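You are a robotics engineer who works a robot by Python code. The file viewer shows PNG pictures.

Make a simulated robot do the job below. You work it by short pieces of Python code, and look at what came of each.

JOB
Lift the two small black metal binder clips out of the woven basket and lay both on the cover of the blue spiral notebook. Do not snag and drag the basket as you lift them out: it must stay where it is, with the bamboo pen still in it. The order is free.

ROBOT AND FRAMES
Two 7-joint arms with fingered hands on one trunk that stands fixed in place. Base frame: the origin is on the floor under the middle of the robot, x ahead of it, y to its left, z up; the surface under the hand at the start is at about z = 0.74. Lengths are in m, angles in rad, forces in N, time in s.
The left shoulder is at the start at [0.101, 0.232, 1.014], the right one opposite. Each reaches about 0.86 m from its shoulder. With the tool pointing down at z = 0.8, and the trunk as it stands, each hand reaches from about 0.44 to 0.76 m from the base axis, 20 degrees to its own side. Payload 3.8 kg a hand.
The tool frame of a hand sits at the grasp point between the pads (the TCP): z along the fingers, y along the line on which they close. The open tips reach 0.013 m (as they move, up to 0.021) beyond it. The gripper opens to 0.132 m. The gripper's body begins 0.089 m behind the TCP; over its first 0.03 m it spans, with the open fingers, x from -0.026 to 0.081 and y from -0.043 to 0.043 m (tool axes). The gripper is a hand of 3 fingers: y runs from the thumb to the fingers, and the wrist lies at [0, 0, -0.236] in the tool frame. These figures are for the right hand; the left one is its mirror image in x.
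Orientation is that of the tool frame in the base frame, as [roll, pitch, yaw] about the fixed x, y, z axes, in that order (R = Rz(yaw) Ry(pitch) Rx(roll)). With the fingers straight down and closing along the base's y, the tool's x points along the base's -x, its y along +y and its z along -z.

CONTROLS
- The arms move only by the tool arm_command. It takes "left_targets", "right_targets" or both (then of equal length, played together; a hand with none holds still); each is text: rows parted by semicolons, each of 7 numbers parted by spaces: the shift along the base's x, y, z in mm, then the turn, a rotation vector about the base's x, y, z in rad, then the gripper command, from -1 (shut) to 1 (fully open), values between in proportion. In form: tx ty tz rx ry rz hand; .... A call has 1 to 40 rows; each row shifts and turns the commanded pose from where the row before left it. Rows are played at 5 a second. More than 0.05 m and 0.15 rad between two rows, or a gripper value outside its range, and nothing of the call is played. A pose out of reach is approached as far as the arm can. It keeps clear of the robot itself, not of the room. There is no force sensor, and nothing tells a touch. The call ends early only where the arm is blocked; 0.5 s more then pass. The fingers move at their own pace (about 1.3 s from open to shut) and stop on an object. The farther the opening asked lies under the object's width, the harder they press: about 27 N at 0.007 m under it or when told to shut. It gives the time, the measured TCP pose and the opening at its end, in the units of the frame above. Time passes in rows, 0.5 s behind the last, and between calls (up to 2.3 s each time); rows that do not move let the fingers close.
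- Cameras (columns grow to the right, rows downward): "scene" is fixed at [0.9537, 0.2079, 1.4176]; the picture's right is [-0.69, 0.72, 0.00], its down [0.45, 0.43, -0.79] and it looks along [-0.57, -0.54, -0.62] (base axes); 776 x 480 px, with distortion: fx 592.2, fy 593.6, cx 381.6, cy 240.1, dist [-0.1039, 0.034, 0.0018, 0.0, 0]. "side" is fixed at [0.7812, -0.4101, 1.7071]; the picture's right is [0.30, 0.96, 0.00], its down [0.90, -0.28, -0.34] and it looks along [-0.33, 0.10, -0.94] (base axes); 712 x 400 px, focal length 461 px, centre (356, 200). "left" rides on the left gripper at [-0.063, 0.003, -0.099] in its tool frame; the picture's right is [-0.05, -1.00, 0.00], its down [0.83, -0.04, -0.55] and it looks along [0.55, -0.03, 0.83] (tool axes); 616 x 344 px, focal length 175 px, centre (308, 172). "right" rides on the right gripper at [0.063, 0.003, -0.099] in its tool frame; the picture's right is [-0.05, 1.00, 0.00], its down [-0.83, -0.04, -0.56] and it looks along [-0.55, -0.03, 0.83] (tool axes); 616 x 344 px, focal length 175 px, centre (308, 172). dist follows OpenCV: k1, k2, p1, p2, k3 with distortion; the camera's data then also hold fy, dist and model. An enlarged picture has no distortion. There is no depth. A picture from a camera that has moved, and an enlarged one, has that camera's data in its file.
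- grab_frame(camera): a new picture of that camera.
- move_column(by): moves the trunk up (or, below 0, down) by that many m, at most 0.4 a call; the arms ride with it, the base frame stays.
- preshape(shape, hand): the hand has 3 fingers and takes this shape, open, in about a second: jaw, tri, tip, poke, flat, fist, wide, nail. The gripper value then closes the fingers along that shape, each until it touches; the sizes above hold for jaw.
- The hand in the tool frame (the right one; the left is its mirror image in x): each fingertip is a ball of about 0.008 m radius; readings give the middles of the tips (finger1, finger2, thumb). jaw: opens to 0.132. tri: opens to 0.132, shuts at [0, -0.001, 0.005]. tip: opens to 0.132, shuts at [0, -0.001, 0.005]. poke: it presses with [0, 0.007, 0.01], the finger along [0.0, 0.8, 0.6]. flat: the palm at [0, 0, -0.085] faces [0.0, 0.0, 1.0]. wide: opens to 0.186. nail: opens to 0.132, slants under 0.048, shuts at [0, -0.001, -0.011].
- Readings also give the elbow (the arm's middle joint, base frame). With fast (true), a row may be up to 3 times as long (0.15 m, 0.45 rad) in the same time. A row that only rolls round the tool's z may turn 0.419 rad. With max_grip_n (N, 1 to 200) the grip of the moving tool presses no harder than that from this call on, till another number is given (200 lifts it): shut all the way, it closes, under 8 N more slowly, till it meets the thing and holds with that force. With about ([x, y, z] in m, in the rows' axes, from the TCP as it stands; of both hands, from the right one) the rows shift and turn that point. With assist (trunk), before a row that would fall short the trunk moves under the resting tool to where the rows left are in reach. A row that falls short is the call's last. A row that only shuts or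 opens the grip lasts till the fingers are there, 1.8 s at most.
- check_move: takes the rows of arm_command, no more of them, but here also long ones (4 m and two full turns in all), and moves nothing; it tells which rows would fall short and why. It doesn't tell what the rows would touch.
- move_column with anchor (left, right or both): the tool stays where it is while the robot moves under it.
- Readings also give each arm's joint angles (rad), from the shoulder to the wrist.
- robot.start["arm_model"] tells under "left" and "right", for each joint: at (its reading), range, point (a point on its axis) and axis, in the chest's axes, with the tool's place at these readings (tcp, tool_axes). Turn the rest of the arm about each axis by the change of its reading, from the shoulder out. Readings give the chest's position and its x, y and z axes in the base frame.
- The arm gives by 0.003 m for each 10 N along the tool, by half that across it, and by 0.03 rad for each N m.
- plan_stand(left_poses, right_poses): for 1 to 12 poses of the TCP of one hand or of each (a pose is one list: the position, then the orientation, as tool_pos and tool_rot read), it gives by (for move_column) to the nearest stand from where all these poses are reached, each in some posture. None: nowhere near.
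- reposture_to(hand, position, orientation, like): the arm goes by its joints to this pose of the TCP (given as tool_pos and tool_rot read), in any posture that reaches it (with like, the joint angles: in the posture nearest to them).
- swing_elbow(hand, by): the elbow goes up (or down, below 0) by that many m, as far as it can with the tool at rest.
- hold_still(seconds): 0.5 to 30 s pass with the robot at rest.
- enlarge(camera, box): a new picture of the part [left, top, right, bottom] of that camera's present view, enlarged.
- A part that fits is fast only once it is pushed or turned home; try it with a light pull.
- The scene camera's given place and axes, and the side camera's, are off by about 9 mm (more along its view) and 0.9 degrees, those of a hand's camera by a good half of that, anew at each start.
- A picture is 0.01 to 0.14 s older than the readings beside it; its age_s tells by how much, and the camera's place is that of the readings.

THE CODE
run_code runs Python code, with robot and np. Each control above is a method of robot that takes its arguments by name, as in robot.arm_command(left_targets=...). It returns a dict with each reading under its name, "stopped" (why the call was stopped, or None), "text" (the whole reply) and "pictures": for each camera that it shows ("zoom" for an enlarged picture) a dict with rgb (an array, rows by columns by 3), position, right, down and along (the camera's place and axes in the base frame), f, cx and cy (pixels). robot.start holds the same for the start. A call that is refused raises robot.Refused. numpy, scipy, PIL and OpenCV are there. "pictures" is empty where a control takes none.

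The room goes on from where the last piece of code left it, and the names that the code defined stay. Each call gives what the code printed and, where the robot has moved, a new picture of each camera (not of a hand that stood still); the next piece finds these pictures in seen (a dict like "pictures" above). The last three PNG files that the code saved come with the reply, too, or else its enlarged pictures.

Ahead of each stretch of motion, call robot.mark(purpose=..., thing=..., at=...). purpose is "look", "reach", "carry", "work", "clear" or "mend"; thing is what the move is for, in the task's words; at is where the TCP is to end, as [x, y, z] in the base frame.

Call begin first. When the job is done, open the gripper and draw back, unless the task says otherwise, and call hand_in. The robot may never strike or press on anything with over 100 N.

Request:
begin()

```text
The code runs in /workdir/runs/start0.
clock: 0.0
left_tool_pos: [0.3669, -0.0652, 0.9515]
left_tool_rot: [3.141, -0.001, -3.14]
left_width: 0.1319
left_shape: jaw
left_fingertips: [[-0.0123, 0.0739, 0.0054], [0.0124, 0.0736, 0.0055], [0.0, -0.0748, 0.0038]]
left_joint angles: [2.473, 0.614, -1.18, 1.789, -1.157, 1.705, 0.213]
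left_elbow: [0.4018, 0.2262, 1.1361]
right_tool_pos: [0.3443, -0.4523, 1.0165]
right_tool_rot: [3.141, 0.004, 3.141]
right_width: 0.1317
right_shape: jaw
right_fingertips: [[0.0117, 0.0742, 0.005], [-0.0125, 0.0737, 0.0053], [0.0004, -0.0752, 0.0035]]
right_joint angles: [-1.161, 1.733, 2.272, 1.822, -1.126, 2.011, 2.026]
right_elbow: [0.0921, -0.5426, 1.1131]
trunk travel left (down, up): [-0.3, 0.182]
chest position: [0.0537, -0.0004, 1.0024]
chest axes: [[0.8433, 0.0, -0.5375], [0.0, 1.0, 0.0], [0.5375, 0.0, 0.8433]]
at 0 s; pictures: scene, right, left, side
```

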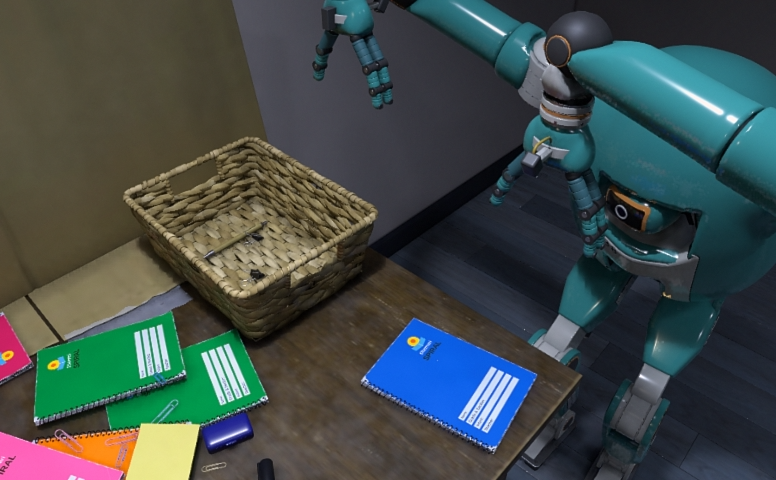

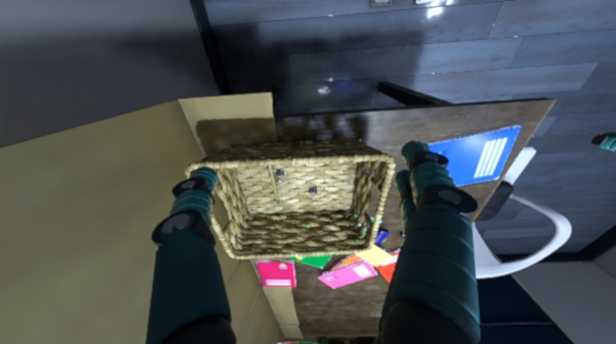

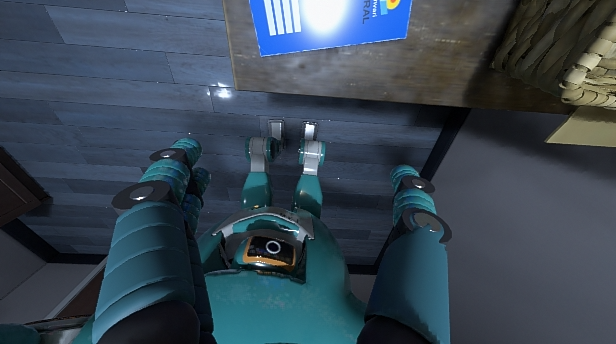

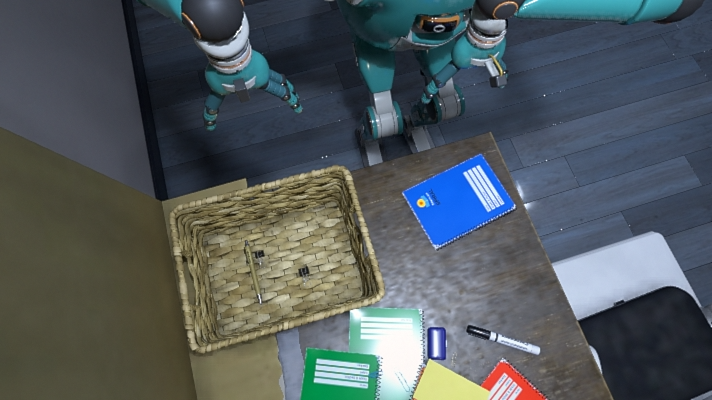

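```python
import numpy as np, json
from PIL import Image
print(robot.start.keys())
print(json.dumps(robot.start['arm_model'],default=str)[:3000])
for k,v in robot.start['pictures'].items():
    print(k,{a:b for a,b in v.items() if a!='rgb'})
z1=robot.enlarge(camera='side',box=[220,220,340,320])
z2=robot.enlarge(camera='scene',box=[185,205,305,305])
z3=robot.enlarge(camera='right',box=[250,150,340,220])
for n,z in (('z1',z1),('z2',z2),('z3',z3)):
    p=z['pictures']['zoom']
    print({a:b for a,b in p.items() if a!='rgb'},p['rgb'].shape)
    Image.fromarray(p['rgb']).save(n+'.png')
```

```text
dict_keys(['stopped', 'text', 'clock', 'left_tool_pos', 'left_tool_rot', 'left_width', 'left_shape', 'left_fingertips', 'left_joint angles', 'left_elbow', 'right_tool_pos', 'right_tool_rot', 'right_width', 'right_shape', 'right_fingertips', 'right_joint angles', 'right_elbow', 'trunk travel left (down, up)', 'chest position', 'chest axes', 'pictures', 'arm_model'])
{"left": {"at": [2.47243, 0.61383, -1.18002, 1.78844, -1.15663, 1.70554, 0.21241], "range": [[-1.15192, 2.96706], [-0.40143, 2.56563], [-2.56563, 2.56563], [0.03491, 2.51327], [-2.86234, 2.86234], [-2.00713, 2.00713], [-3.00197, 3.00197]], "point": [[0.02, 0.1739, 0.0], [0.0327, 0.2321, 0.0348], [0.0897, 0.2394, 0.1125], [0.2193, 0.2273, 0.2993], [0.2121, 0.1309, 0.3238], [0.1623, -0.0652, 0.3242], [0.1919, -0.0652, 0.2778]], "axis": [[0.0, -0.9553, -0.2955], [-0.7843, -0.1833, 0.5927], [-0.5901, -0.0745, -0.8039], [0.7981, -0.2039, -0.5669], [0.2463, 0.9692, -0.0019], [0.8246, -0.2085, 0.5259], [-0.5377, -0.0002, 0.8431]], "slides": [false, false, false, false, false, false, false], "tcp": [0.2894, -0.0652, 0.1249], "tool_axes": [[-0.8431, -0.0024, -0.5377], [-0.0022, 1.0, -0.0011], [0.5377, 0.0002, -0.8431]]}, "right":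 {"at": [-1.15995, 1.73241, 2.27207, 1.82282, -1.12574, 2.00992, 2.02668], "range": [[-1.15192, 2.96706], [-0.40143, 2.56563], [-2.56563, 2.56563], [0.03491, 2.51327], [-2.86234, 2.86234], [-2.00713, 2.00713], [-3.00197, 3.00197]], "point": [[0.02, -0.1739, 0.0], [0.0013, -0.2393, 0.0117], [-0.0109, -0.3324, 0.0349], [-0.0266, -0.5448, 0.1153], [0.0162, -0.5332, 0.2046], [0.1081, -0.4526, 0.3659], [0.1378, -0.4526, 0.3196]], "axis": [[0.0, -0.9553, 0.2955], [-0.3993, 0.2709, 0.8759], [-0.1265, -0.9625, 0.2401], [-0.891, 0.2166, 0.3991], [0.4539, 0.3982, 0.7972], [-0.3711, 0.8978, -0.2372], [0.5403, 0.001, -0.8415]], "slides": [false, false, false, false, false, false, false], "tcp": [0.2358, -0.4524, 0.167], "tool_axes": [[-0.8415, -0.0002, -0.5403], [-0.0007, 1.0, 0.0008], [0.5403, 0.001, -0.8415]]}}
scene {'position': array([0.9537, 0.2079, 1.4176]), 'right': array([-0.6926,  0.7213,  0.    ]), 'down': array([ 0.4468,  0.429 , -0.7851]), 'along': array([-0.5663, -0.5437, -0.6194]), 'f': 592.2, 'cx': 381.6, 'cy': 240.1, 'fy': 593.6, 'dist': array([-0.1039,  0.034 ,  0.0018,  0.    ,  0.    ]), 'model': 'radial', 'age_s': 0.043}
right {'position': array([ 0.2797, -0.4496,  1.1156]), 'right': array([0.0514, 0.9987, 0.001 ]), 'down': array([ 0.8288, -0.0432,  0.558 ]), 'along': array([ 0.5573, -0.0279, -0.8299]), 'f': 175.0, 'cx': 308.0, 'cy': 172.0, 'age_s': 0.043}
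left {'position': array([ 0.4279, -0.061 ,  1.0517]), 'right': array([ 5.470e-02, -9.985e-01, -5.000e-04]), 'down': array([-0.8305, -0.0457,  0.5551]), 'along': array([-0.5544, -0.0299, -0.8317]), 'f': 175.0, 'cx': 308.0, 'cy': 172.0, 'age_s': 0.042}
side {'position': array([ 0.7812, -0.4101,  1.7071]), 'right': array([0.2955, 0.9553, 0.    ]), 'down': array([ 0.8982, -0.2778, -0.3406]), 'along': array([-0.3254,  0.1006, -0.9402]), 'f': 460.9, 'cx': 356.0, 'cy': 200.0, 'age_s': 0.073}
{'position': array([ 0.7812, -0.4101,  1.7071]), 'right': array([0.2955, 0.9553, 0.    ]), 'down': array([ 0.8982, -0.2778, -0.3406]), 'along': array([-0.3254,  0.1006, -0.9402]), 'f': 1843.6, 'cx': 660.0, 'cy': -80.0, 'age_s': 0.073} (400, 712, 3)
{'position': array([0.9537, 0.2079, 1.4176]), 'right': array([-0.6926,  0.7213,  0.    ]), 'down': array([ 0.4468,  0.429 , -0.7851]), 'along': array([-0.5663, -0.5437, -0.6194]), 'f': 2822.1, 'cx': 1044.9, 'cy': 169.4, 'age_s': 0.043} (481, 776, 3)
{'position': array([ 0.2797, -0.4496,  1.1156]), 'right': array([0.0514, 0.9987, 0.001 ]), 'down': array([ 0.8288, -0.0432,  0.558 ]), 'along': array([ 0.5573, -0.0279, -0.8299]), 'f': 860.0, 'cx': 371.9, 'cy': 108.1, 'age_s': 0.043} (344, 616, 3)
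at 0 s; pictures: z1.png, z2.png, z3.png
```

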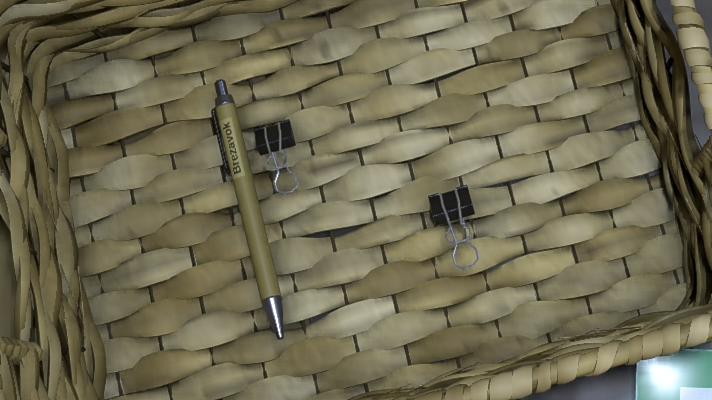

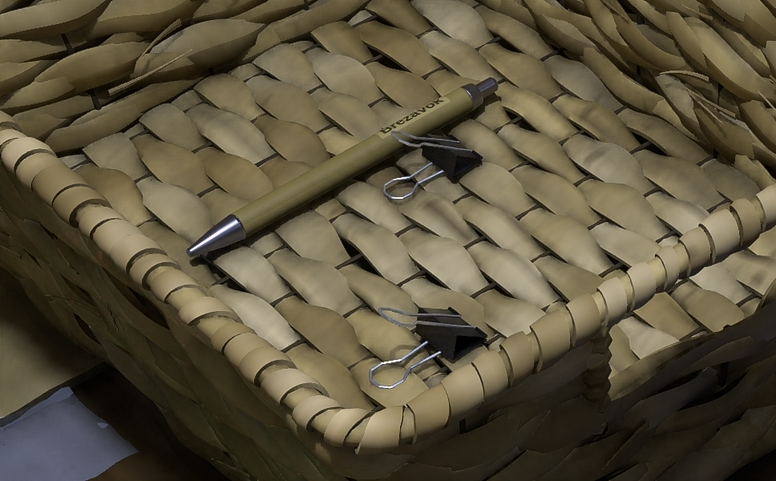

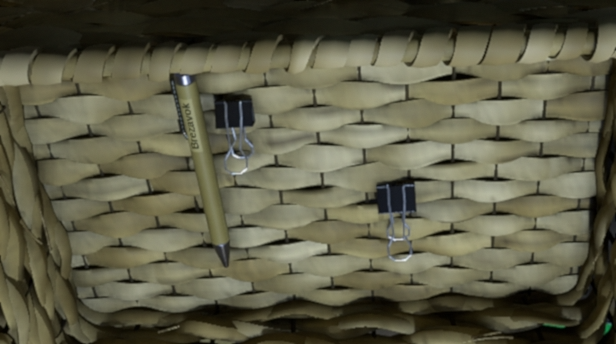

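```python
import cv2
from scipy.spatial.transform import Rotation as Rot
def zoom(cam,box,name=None):
    p=robot.enlarge(camera=cam,box=box)['pictures']['zoom']
    if name: Image.fromarray(p['rgb']).save(name)
    return p
def ray(p,u,v):
    if 'dist' in p and p.get('dist') is not None and np.any(p['dist']):
        K=np.array([[p['f'],0,p['cx']],[0,p.get('fy',p['f']),p['cy']],[0,0,1]])
        x,y=cv2.undistortPoints(np.array([[[u,v]]],float),K,np.array(p['dist']))[0,0]
    else:
        x=(u-p['cx'])/p['f'];y=(v-p['cy'])/p['f']
    d=np.array(p['along'])+x*np.array(p['right'])+y*np.array(p['down'])
    return np.array(p['position']),d/np.linalg.norm(d)
def onz(p,u,v,z):
    o,d=ray(p,u,v);return o+d*(z-o[2])/d[2]
def tri(*obs):
    A=np.zeros((3,3));b=np.zeros(3);rs=[ray(*o) for o in obs]
    for o,d in rs:
        M=np.eye(3)-np.outer(d,d);A+=M;b+=M@o
    X=np.linalg.solve(A,b)
    return X,[float(np.linalg.norm(np.cross(X-o,d))) for o,d in rs]
def proj(p,X):
    d=np.array(X)-p['position'];z=d@p['along'];x=d@p['right']/z;y=d@p['down']/z
    if p.get('dist') is not None:
        k1,k2,p1,p2,k3=p['dist'];r2=x*x+y*y;s=1+k1*r2+k2*r2*r2
        x,y=x*s+2*p1*x*y+p2*(r2+2*x*x),y*s+p1*(r2+2*y*y)+2*p2*x*y
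    return np.array([p['cx']+p['f']*x,p['cy']+p.get('fy',p['f'])*y])
np.set_printoptions(precision=4,suppress=True)
P0=robot.start['pictures']
sA=zoom('side',[235,235,290,280],'a.png')
cA=zoom('scene',[225,218,285,258],'b.png')
rA=zoom('right',[262,162,302,192],'c.png')
for p in (sA,cA,rA): print(p['f'],p['cx'],p['cy'])
```

```text
4096.9 1187.1 -311.1
7092.0 1912.6 266.5
2006.7 606.1 114.7
at 0 s; pictures: a.png, b.png, c.png
```

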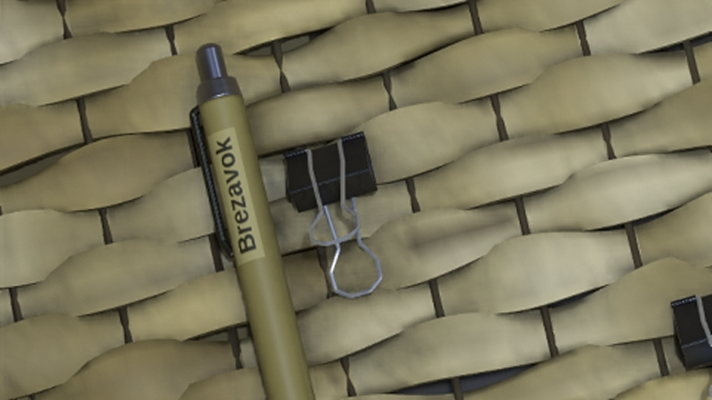

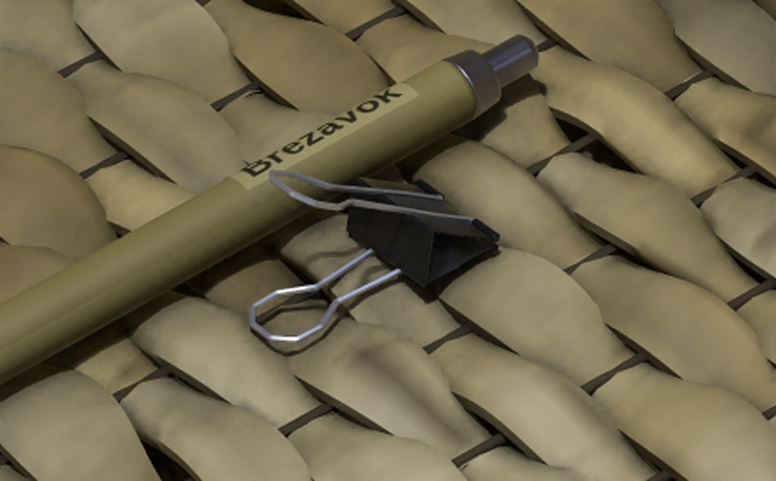

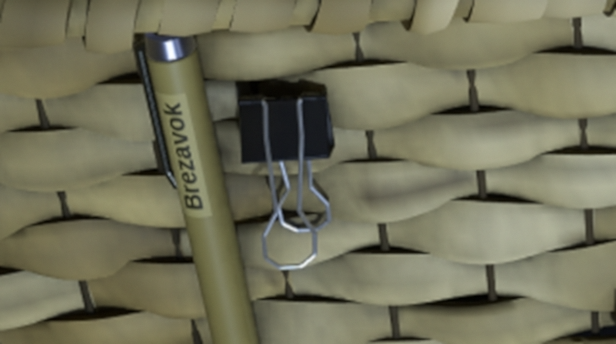

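```python
sB=zoom('side',[277,252,332,297],'a.png')
cB=zoom('scene',[222,254,282,294],'b.png')
rB=zoom('right',[292,178,332,208],'c.png')
for p in (sB,cB,rB): print(p['f'],p['cx'],p['cy'])
```

```text
4096.9 813.8 -462.2
7076.7 1946.2 -166.3
2006.7 262.1 -68.8
at 0 s; pictures: a.png, b.png, c.png
```

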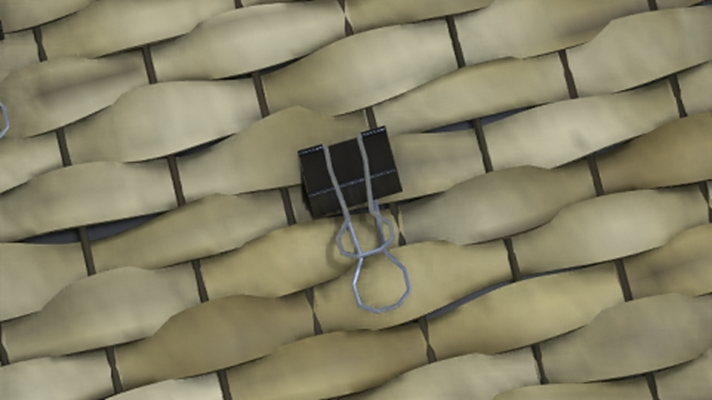

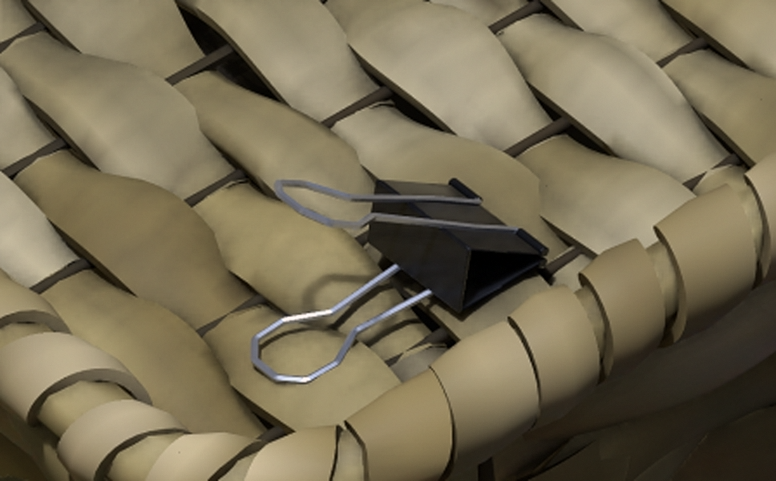

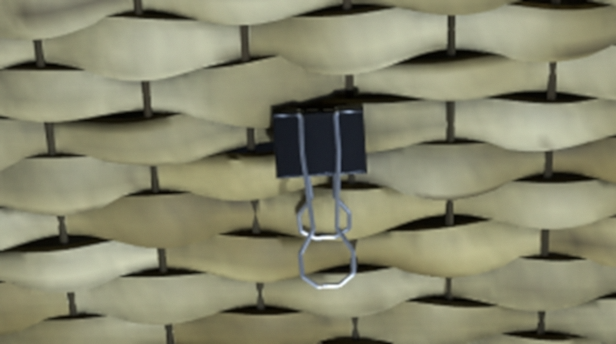

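```python
F={
'Bj-':[(sB,299,152),(cB,452,180),(rB,273,115)],
'Bj+':[(sB,385,128),(cB,547,252),(rB,363,111)],
'Bt-':[(sB,308,195),(cB,376,181),(rB,277,177)],
'Bt+':[(sB,398,171),(cB,470,250),(rB,367,174)],
'Bup':[(sB,366,255),(cB,277,186),(rB,328,289)],
'Blo':[(sB,385,312),(cB,258,368),(rB,325,238)],
'Aj-':[(sA,285,155),(cA,418,183),(rA,240,98)],
'Aj+':[(sA,364,133),(cA,498,238),(rA,326,95)],
'At+':[(sA,372,170),(cA,434,232),(rA,329,158)],
'Aup':[(sA,337,244),(cA,272,175),(rA,291,268)],
'Alo':[(sA,358,296),(cA,254,326),(rA,305,228)],
}
for k,o in F.items():
    print(k,*tri(*o),'| sc',tri(*o[:2])[0],'| sr',tri(o[0],o[2])[0],'| cr',tri(*o[1:])[0])
sN=zoom('side',[390,145,530,255],'a.png')
cN=zoom('scene',[350,305,550,460],'b.png')
rN=zoom('right',[420,110,540,200],'c.png')
```

```text
Bj- [ 0.5624 -0.4635  0.7661] [0.005153907694881406, 0.004197218782181109, 0.002443465460639915] | sc [ 0.5599 -0.4671  0.7604] | sr [ 0.5647 -0.4648  0.7655] | cr [ 0.561  -0.4603  0.7682]
Bj+ [ 0.5625 -0.443   0.7654] [0.0053150017041487824, 0.004835175099495413, 0.0022925131521524937] | sc [ 0.5597 -0.4464  0.7593] | sr [ 0.5649 -0.4445  0.7651] | cr [ 0.5609 -0.4398  0.7676]
Bt- [ 0.5743 -0.4635  0.7734] [0.005348833866105649, 0.00421843379284633, 0.0026078096951914066] | sc [ 0.5717 -0.4672  0.7676] | sr [ 0.5766 -0.4647  0.7729] | cr [ 0.5728 -0.46    0.7756]
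Bt+ [ 0.5745 -0.4427  0.7733] [0.005275832282863723, 0.004747112601040698, 0.0021000912006756967] | sc [ 0.5722 -0.4457  0.768 ] | sr [ 0.5772 -0.444   0.7724] | cr [ 0.5726 -0.4397  0.7755]
Bup [ 0.5942 -0.4537  0.79  ] [0.0054689434268126915, 0.003718458789801735, 0.002858598373815992] | sc [ 0.5927 -0.457   0.786 ] | sr [ 0.5968 -0.4546  0.7882] | cr [ 0.5922 -0.4505  0.7921]
Blo [ 0.6029 -0.4538  0.7631] [0.005832278540016508, 0.004347988333237939, 0.0028822563205507926] | sc [ 0.6007 -0.4577  0.7574] | sr [ 0.6055 -0.455   0.7621] | cr [ 0.601  -0.4502  0.7654]
Aj- [ 0.5034 -0.5402  0.7684] [0.005600708587047432, 0.003491121639138878, 0.0036190946062475597] | sc [ 0.4998 -0.5455  0.7619] | sr [ 0.5052 -0.5414  0.7676] | cr [ 0.5027 -0.5357  0.7708]
Aj+ [ 0.5034 -0.5216  0.7681] [0.00543800620475519, 0.004043580532847483, 0.0030973457120539623] | sc [ 0.4996 -0.5264  0.7615] | sr [ 0.5054 -0.523   0.7678] | cr [ 0.5025 -0.5175  0.7706]
At+ [ 0.5143 -0.5213  0.7754] [0.005247257215492476, 0.004133940716875863, 0.002797650706868944] | sc [ 0.511  -0.5257  0.7694] | sr [ 0.5165 -0.5227  0.7747] | cr [ 0.5132 -0.5173  0.7778]
Aup [ 0.5326 -0.5309  0.79  ] [0.005443182542495078, 0.0032755086095215516, 0.0035597106625819158] | sc [ 0.5302 -0.5353  0.7857] | sr [ 0.5348 -0.532   0.7878] | cr [ 0.5311 -0.5268  0.7925]
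Alo [ 0.5397 -0.5319  0.7661] [0.005722711662359652, 0.0036126360406410008, 0.003589796480228165] | sc [ 0.5368 -0.5369  0.7603] | sr [ 0.5419 -0.5332  0.7646] | cr [ 0.5385 -0.5275  0.7686]
at 0 s; pictures: a.png, b.png, c.png
```

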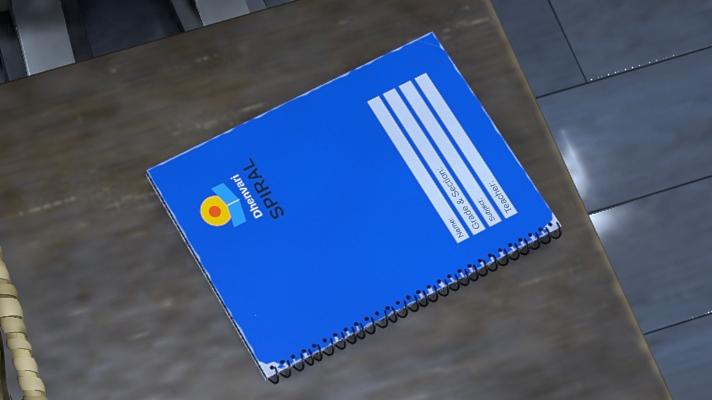

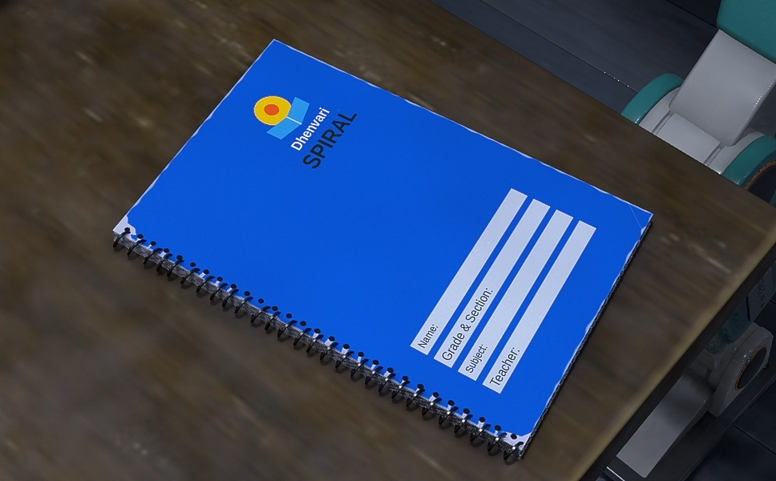

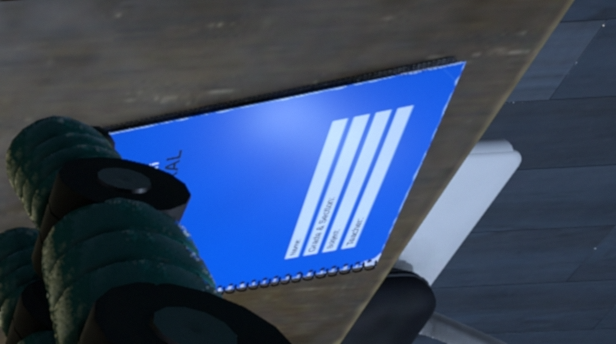

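```python
lN=zoom('left',[235,0,425,100],'a.png')
cH=zoom('scene',[290,20,410,120],'b.png')
cL=zoom('scene',[470,160,630,275],'c.png')
```

```text
at 0 s; pictures: a.png, b.png, c.png
```

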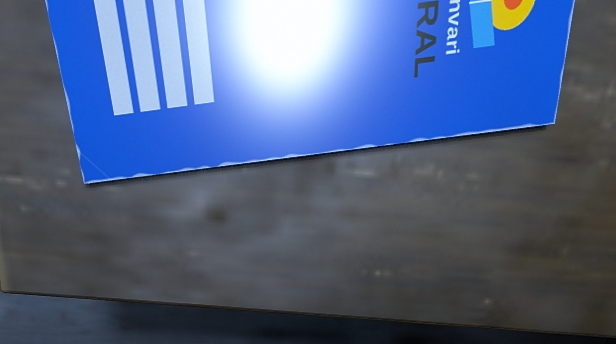

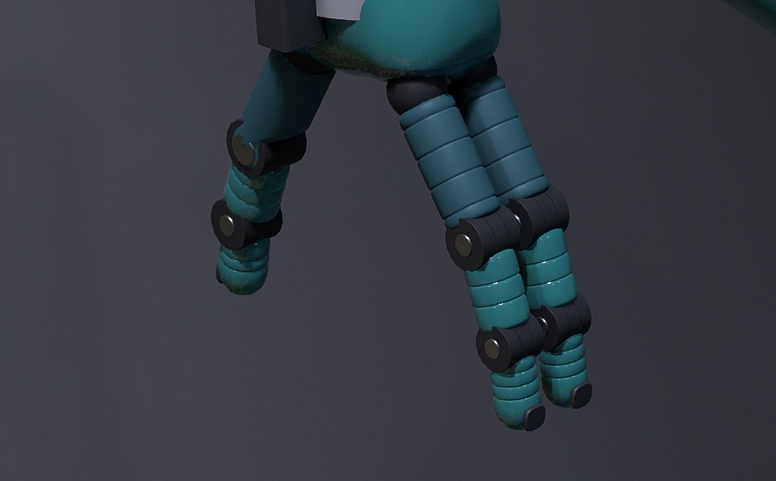

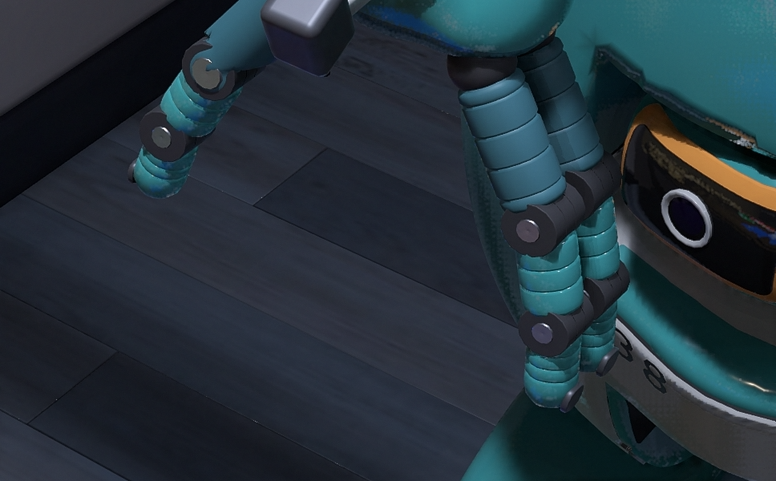

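```python
sH=zoom('side',[190,70,320,145],'a.png')
sL=zoom('side',[400,50,520,120],'b.png')
rH=zoom('right',[160,120,470,270],'c.png')
```

```text
at 0 s; pictures: a.png, b.png, c.png
```

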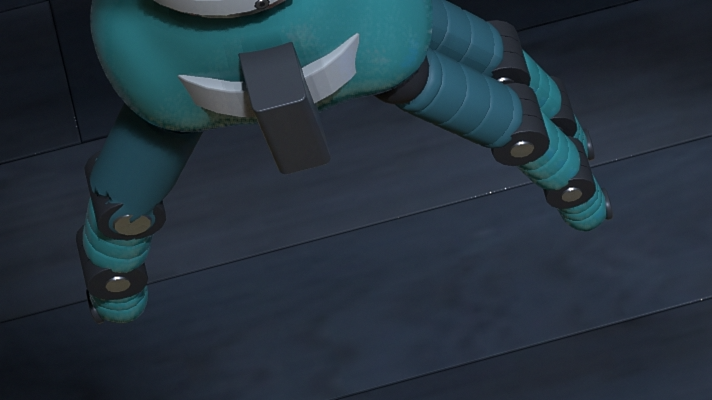

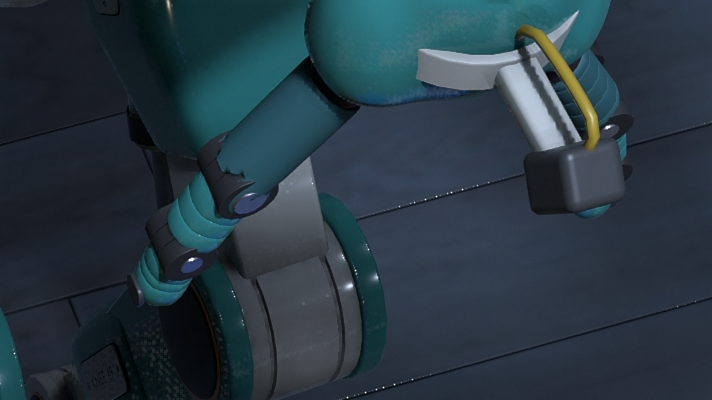

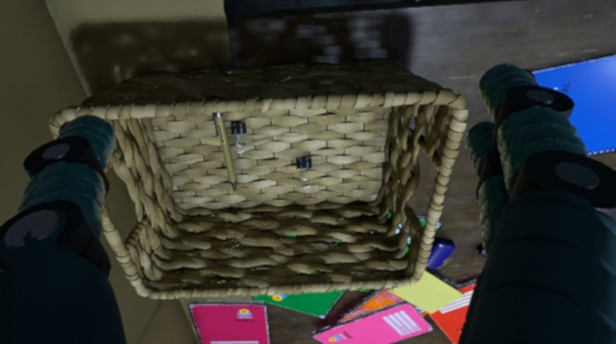

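```python
S=robot.start
def Rm(rpy): return Rot.from_euler('xyz',rpy).as_matrix()
def tips(S,h): return np.array(S[h+'_tool_pos'])+np.array(S[h+'_fingertips'])@Rm(S[h+'_tool_rot']).T
TR=tips(S,'right');TL=tips(S,'left');print(TR,TL)
def draw(p,pts,r=0.008):
    im=p['rgb'].copy()
    for X in pts:
        uv=proj(p,X);z=(X-p['position'])@p['along']
        cv2.circle(im,(int(round(uv[0])),int(round(uv[1]))),max(2,int(r*p['f']/z)),(255,0,0),1)
        print(uv,r*p['f']/z)
    return im
ims=[draw(cH,TR),draw(cL,TL)]
Image.fromarray(np.vstack(ims)).save('a.png')
ims=[draw(sH,TR),draw(sL,TL)]
Image.fromarray(np.vstack(ims)).save('b.png')
Image.fromarray(draw(rH,TR)).save('c.png')
```

```text
[[ 0.3327 -0.3781  1.0115]
 [ 0.3569 -0.3786  1.0113]
 [ 0.3439 -0.5275  1.013 ]] [[ 0.3791  0.0087  0.9461]
 [ 0.3544  0.0084  0.9461]
 [ 0.367  -0.14    0.9477]]
[560.204  413.5982] 23.934852171577987
[508.5229 437.0391] 24.285213413071148
[238.5814 293.4665] 22.156603998805174
[537.9167 429.986 ] 26.83314377162053
[576.9969 391.5957] 26.317527191583277
[150.4809 209.0918] 23.96824451693636
[582.645  158.1932] 24.48369024833765
[600.1917 220.8175] 24.721782266945258
[137.0526 304.8077] 25.110412204372214
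[595.5046 209.8262] 23.715089514659045
[565.6018 150.8349] 23.501511236363857
[169.5046 290.6944] 24.052670911671058
[520.0726  73.551 ] 24.417873204281666
[497.8508 133.6147] 21.801622534247844
[ 83.4239 124.2453] 22.592390384870605
at 0 s; pictures: a.png, b.png, c.png
```

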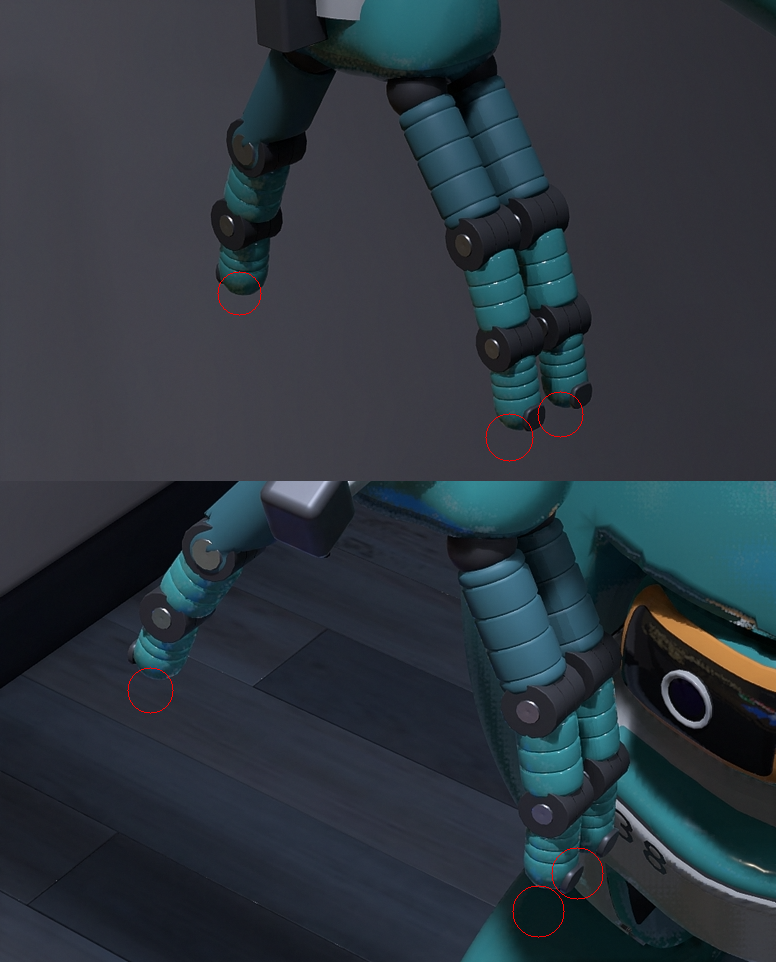

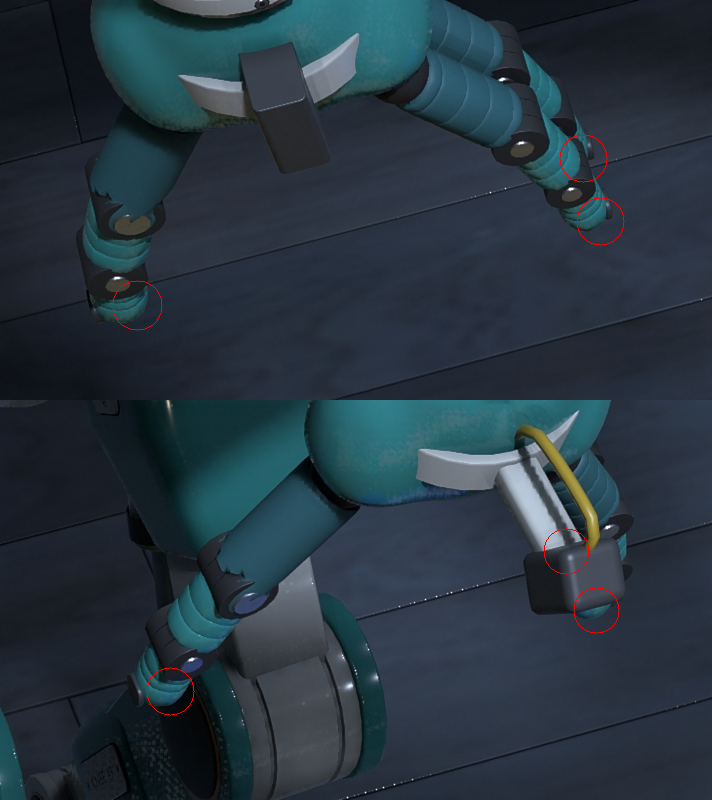

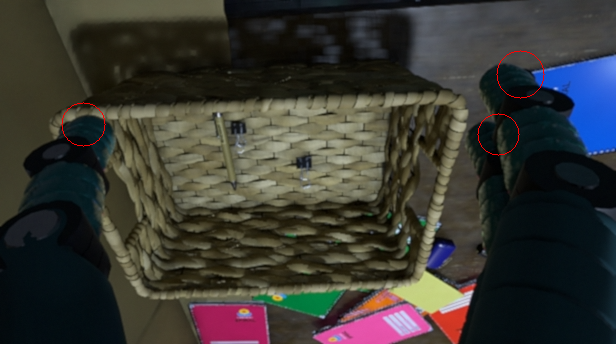

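```python
from scipy.optimize import least_squares
for p in (sA,sB,sN,sH,sL): p['cam']='side'
for p in (cA,cB,cN,cH,cL): p['cam']='scene'
for p in (rA,rB,rN,rH): p['cam']='right'; p['R']=Rm(S['right_tool_rot'])
lN['cam']='left'; lN['R']=Rm(S['left_tool_rot'])
F.update({
'N1':[(sN,147,171),(cN,274,40),(lN,555,123)],
'N2':[(sN,433,32),(cN,653,214),(lN,84,183),(rN,466,61)],
'N4':[(sN,266,376),(cN,112,231)],
'L1':[(sN,367,101),(cN,511,188),(lN,214,102),(rN,333,121)],
'L2':[(sN,427,73),(cN,597,229),(lN,114,115),(rN,414,105)],
'L3':[(sN,457,243),(cN,410,348),(rN,284,257)],
'L4':[(sN,518,212),(cN,500,393),(rN,358,247)],
'logo':[(sN,214,212),(cN,271,110)],
})
K=[(cH,566,385,TR[0]),(cH,517,407,TR[1]),(cH,243,271,TR[2]),(cL,551,383,TL[0]),(cL,597,350,TL[1]),(cL,158,174,TL[2]),
(sH,583,206,TR[1]),(sH,121,297,TR[2]),(sL,157,283,TL[2]),(sL,591,195,TL[0]),(rH,508,89,TR[0]),(rH,88,141,TR[2]),(rH,487,143,TR[1])]
cams=['scene','side','right','left']
def corr(p,E):
    e=E[p['cam']];q=dict(p)
    B=np.array([p['right'],p['down'],p['along']]).T
    q['position']=np.array(p['position'])+B@e[:3]
    B2=B@Rot.from_rotvec(e[3:]).as_matrix()
    q['right'],q['down'],q['along']=B2.T
    return q
def BA(F,K,extra=None):
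    names=list(F)
    x0=np.concatenate([np.zeros(24)]+[tri(*F[n])[0] for n in names])
    def res(x):
        E={c:x[6*i:6*i+6] for i,c in enumerate(cams)};r=[]
        for c in cams:
            s=1 if c in('scene','side') else 0.55
            r+=list(E[c][:3]/(s*np.array([.005,.005,.008])))+list(E[c][3:]/(s*0.009))
        X={n:x[24+3*i:27+3*i] for i,n in enumerate(names)}
        for n in names:
            for p,u,v in F[n]:
                r+=list((proj(corr(p,E),X[n])-[u,v])/(1.5+p['f']*0.0003))
        for p,u,v,Xk in K:
            z=(Xk-p['position'])@p['along']
            r+=list((proj(corr(p,E),Xk)-[u,v])/(0.0012*p['f']/z))
        if extra: r+=extra(X)
        return np.array(r)
    s=least_squares(res,x0,x_scale=0.01,loss='soft_l1',f_scale=2)
    x=s.x;C=np.linalg.inv(s.jac.T@s.jac)
    E={c:x[6*i:6*i+6] for i,c in enumerate(cams)}
    X={n:x[24+3*i:27+3*i] for i,n in enumerate(names)}
    sd={n:np.sqrt(np.diag(C))[24+3*i:27+3*i] for i,n in enumerate(names)}
    return E,X,sd,s
E,X,sd,s=BA(F,K)
print(E,s.cost,len(s.fun))
for n in X: print(n,X[n],sd[n])
print(s.fun[-26:])
```

```text
{'scene': array([-0.0053,  0.0058, -0.0036, -0.0051,  0.0007,  0.0119]), 'side': array([ 0.0043,  0.001 ,  0.0067, -0.0012, -0.0001, -0.0011]), 'right': array([ 0.0025, -0.0044, -0.0049,  0.0002, -0.0104,  0.0071]), 'left': array([ 0.0048, -0.0052, -0.0034,  0.0041,  0.0055, -0.0011])} 30.22763276930743 166
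Bj- [ 0.5658 -0.464   0.757 ] [0.0011 0.001  0.0015]
Bj+ [ 0.566  -0.4431  0.7565] [0.0011 0.0009 0.0014]
Bt- [ 0.5778 -0.4638  0.7648] [0.0011 0.001  0.0015]
Bt+ [ 0.5781 -0.4428  0.7647] [0.0011 0.0009 0.0014]
Bup [ 0.598  -0.4539  0.7821] [0.0011 0.001  0.0014]
Blo [ 0.6067 -0.4542  0.7548] [0.0011 0.001  0.0015]
Aj- [ 0.5054 -0.5418  0.7579] [0.0011 0.0011 0.0015]
Aj+ [ 0.5056 -0.5229  0.7578] [0.0011 0.001  0.0015]
At+ [ 0.5166 -0.5226  0.7655] [0.0011 0.001  0.0015]
Aup [ 0.535  -0.5322  0.7806] [0.0011 0.001  0.0015]
Alo [ 0.5423 -0.5334  0.7564] [0.0011 0.0011 0.0015]
N1 [ 0.4638 -0.201   0.747 ] [0.0013 0.0012 0.002 ]
N2 [0.43   0.0011 0.7487] [0.0013 0.0011 0.0017]
N4 [ 0.6066 -0.1759  0.7479] [0.0015 0.0012 0.0022]
L1 [ 0.4619 -0.0557  0.749 ] [0.0012 0.001  0.0016]
L2 [ 0.455  -0.0134  0.7489] [0.0012 0.001  0.0017]
L3 [ 0.5632 -0.0376  0.7479] [0.0013 0.0011 0.0018]
L4 [0.5561 0.0045 0.7503] [0.0014 0.0011 0.0018]
logo [ 0.5021 -0.1703  0.7486] [0.0015 0.0011 0.0023]
[ 0.1228 -0.4438 -0.4362  0.054  -0.0231 -0.8175 -0.1599  1.077  -2.1322
 -0.237   0.834   0.0378  0.4928  1.162  -0.99   -0.6867  0.9604 -0.697
 -0.2545  1.2786  0.0769 -0.5588  0.5103 -0.9532  0.5345  0.2263]
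at 0 s; pictures: none, as the robot has not moved
```

```python
sK=zoom('side',[160,155,400,365],'a.png');sK['cam']='side'
cK=zoom('scene',[110,125,390,350],'b.png');cK['cam']='scene'
rK=zoom('right',[175,135,405,270],'c.png');rK['cam']='right'
Z1=z1['pictures']['zoom'];Z1['cam']='side'
Z2=z2['pictures']['zoom'];Z2['cam']='scene'
Z3=z3['pictures']['zoom'];Z3['cam']='right'
def T(*o): return tri(*[(corr(p,E),u,v) for p,u,v in o])
print('pen tip',T((Z1,281,338),(Z2,188,253),(Z3,226,267)))
print('pen button',T((sA,208,47),(cA,533,46)))
print('pen cone base',T((Z1,273,298),(Z2,239,226),(Z3,221,244)))
print('pen collar',T((sA,220,101),(cA,462,90),(rA,173,58)))
print('A bottom back +y',T((sA,378,191),(cA,425,287),(rA,332,150)))
print('B bottom back +y',T((sB,402,191),(cB,462,312)))
```

```text
pen tip (array([ 0.6145, -0.5523,  0.7621]), [0.00029540258350236844, 0.0005342297618987476, 0.0006421342534711426])
pen button (array([ 0.475 , -0.553 ,  0.7613]), [0.0002071480966674764, 0.00020714809666751038])
pen cone base (array([ 0.5943, -0.5511,  0.7638]), [0.0003149243901202247, 0.001525109827179977, 0.0015010028399510494])
pen collar (array([ 0.49  , -0.5521,  0.7629]), [0.0009601638826333709, 0.0013718340305720323, 0.0011063712135703087])
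A bottom back +y (array([ 0.5198, -0.5232,  0.757 ]), [0.00016864920447462022, 0.0008810265734485543, 0.0009360159712392594])
B bottom back +y (array([ 0.5805, -0.4435,  0.754 ]), [0.00032858403688725983, 0.0003285840368871198])
at 0 s; pictures: a.png, b.png, c.png
```

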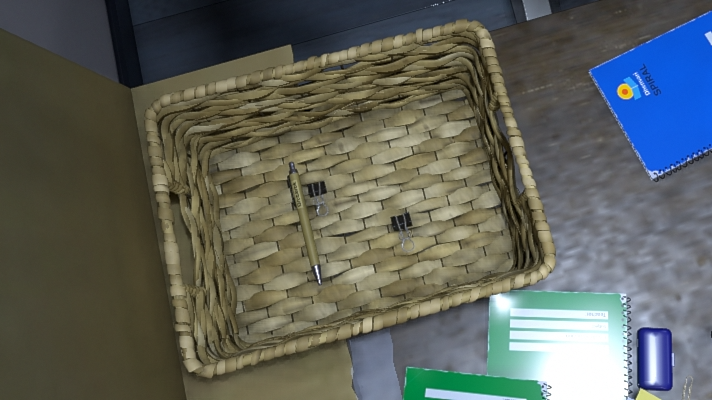

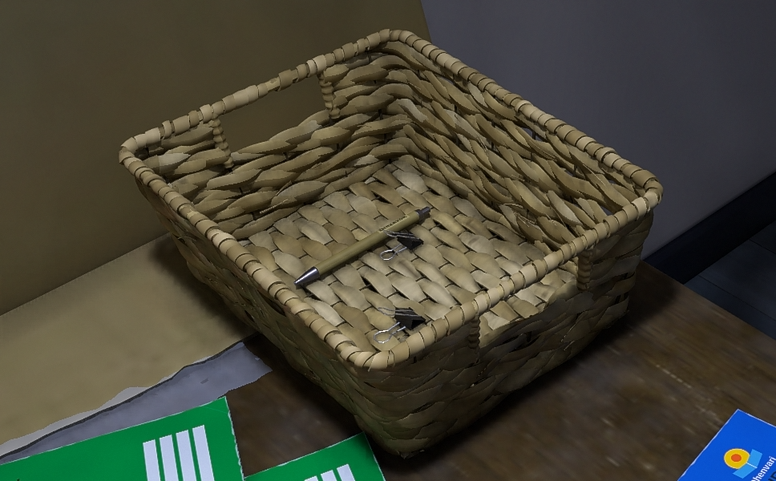

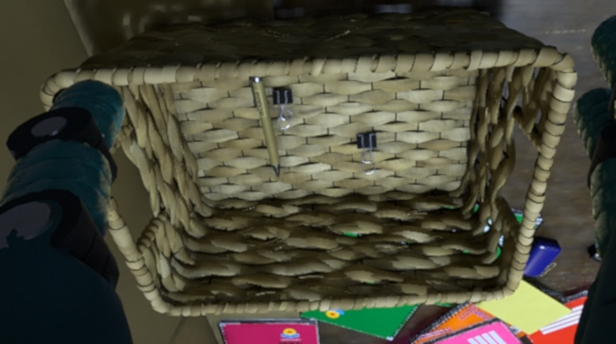

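```python
print('rim near -y',T((sK,155,106),(cK,396,35),(rK,52,84)))
print('rim near +y',T((sK,478,29),(cK,654,191),(rK,564,62)))
print('rim far +y',T((sK,545,268),(cK,372,360),(rK,510,288)))
print('rim far -y',T((sK,194,368),(cK,127,152),(rK,166,308)))
for uv in [(217,152),(462,88),(510,262),(243,340)]: print(onz(corr(sK,E),*uv,0.755))
# wall
for uv in [(133,90),(160,250),(186,398)]: print('wall foot',onz(corr(sK,E),*uv,0.742))
print(robot.start['text'])
```

```text
rim near -y (array([ 0.4163, -0.6522,  0.8739]), [0.0007732481872696534, 0.0008125754331941589, 0.0007174175828928816])
rim near +y (array([ 0.4258, -0.3214,  0.8666]), [0.001369864477321965, 0.0011525528301702468, 0.0009594169434822264])
rim far +y (array([ 0.6784, -0.3272,  0.8648]), [0.0034869605352834962, 0.0018621629032971657, 0.005022323005120995])
rim far -y (array([ 0.6734, -0.6571,  0.8741]), [0.002523501768921445, 0.0014442518783859797, 0.0017919968376730266])
[ 0.4371 -0.6302  0.755 ]
[ 0.4448 -0.3481  0.755 ]
[ 0.6493 -0.3544  0.755 ]
[ 0.6443 -0.6427  0.755 ]
wall foot [ 0.3303 -0.7122  0.742 ]
wall foot [ 0.5231 -0.7134  0.742 ]
wall foot [ 0.6817 -0.7134  0.742 ]
clock: 0.0
left_tool_pos: [0.3669, -0.0652, 0.9515]
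left_tool_rot: [3.141, -0.001, -3.14]
left_width: 0.1319
left_shape: jaw
left_fingertips: [[-0.0123, 0.0739, 0.0054], [0.0124, 0.0736, 0.0055], [0.0, -0.0748, 0.0038]]
left_joint angles: [2.473, 0.614, -1.18, 1.789, -1.157, 1.705, 0.213]
left_elbow: [0.4018, 0.2262, 1.1361]
right_tool_pos: [0.3443, -0.4523, 1.0165]
right_tool_rot: [3.141, 0.004, 3.141]
right_width: 0.1317
right_shape: jaw
right_fingertips: [[0.0117, 0.0742, 0.005], [-0.0125, 0.0737, 0.0053], [0.0004, -0.0752, 0.0035]]
right_joint angles: [-1.161, 1.733, 2.272, 1.822, -1.126, 2.011, 2.026]
right_elbow: [0.0921, -0.5426, 1.1131]
trunk travel left (down, up): [-0.3, 0.182]
chest position: [0.0537, -0.0004, 1.0024]
chest axes: [[0.8433, 0.0, -0.5375], [0.0, 1.0, 0.0], [0.5375, 0.0, 0.8433]]
at 0 s; pictures: none, as the robot has not moved
```

```python
def fmt(rows): return '; '.join(' '.join(f'{v:.2f}' if i<3 else f'{v:.4f}' for i,v in enumerate(r)) for r in rows)
def Rdown(yaw): return Rot.from_euler('z',yaw).as_matrix()@np.diag([-1.,1,-1])
def g_of(w): return float(np.clip(2*w/0.132-1,-1,1))
def rows_from(p0,R0,P,Rs,G):
    rows=[];p=np.array(p0);R=R0
    for q,Rq,g in zip(P,Rs,G):
        rows.append(list((np.array(q)-p)*1000)+list(Rot.from_matrix(Rq@R.T).as_rotvec())+[g]);p=np.array(q);R=Rq
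    return rows
def bez(C,n,ease=True):
    C=np.array(C,float);t=np.linspace(0,1,600)
    from math import comb
    m=len(C)-1
    B=sum(comb(m,i)*((1-t)**(m-i)*t**i)[:,None]*C[i] for i in range(m+1))
    L=np.r_[0,np.cumsum(np.linalg.norm(np.diff(B,axis=0),axis=1))]
    u=np.arange(1,n+1)/n
    s=0.35*u+0.65*(0.5-0.5*np.cos(np.pi*u)) if ease else u
    return np.array([np.interp(s*L[-1],L,B[:,k]) for k in range(3)]).T,s
p0=np.array(S['right_tool_pos']);R0=Rm(S['right_tool_rot'])
W=[(0.50,-0.4535,0.97),(0.575,-0.4535,0.85),(0.575,-0.4535,0.755),(0.575,-0.4535,0.93),(0.55,-0.25,0.93),(0.53,-0.085,0.80),(0.53,-0.085,0.75),(0.53,-0.085,0.80),(0.55,-0.25,0.93),(0.531,-0.532,0.93),(0.531,-0.532,0.77)]
Y=[0,0,0,0,0.25,0.5,0.5,0.5,0.25,0,0]
r=robot.check_move(right_targets=fmt(rows_from(p0,R0,W,[Rdown(y) for y in Y],[-0.5]*len(W))))
print(r)
```

```text
{'stopped': None, 'text': 'right hand would fall short: row 6, 7, 8, 9 (row 6: joint 2 at its end (1 is at the shoulder); short by 0.18 m and 0.209 rad; another posture of the arm reaches the last pose; with assist the robot looks for a place from which the rows are in reach)\nright fingertips at the last pose, as now bent (base frame): [[0.518, -0.458, 0.764], [0.542, -0.458, 0.764], [0.53, -0.607, 0.765]]', 'right hand would fall short': 'row 6, 7, 8, 9 (row 6: joint 2 at its end (1 is at the shoulder); short by 0.18 m and 0.209 rad; another posture of the arm reaches the last pose; with assist the robot looks for a place from which the rows are in reach)', 'right fingertips at the last pose, as now bent (base frame)': [[0.518, -0.458, 0.764], [0.542, -0.458, 0.764], [0.53, -0.607, 0.765]], 'pictures': {}}
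at 0 s; pictures: scene, side
```

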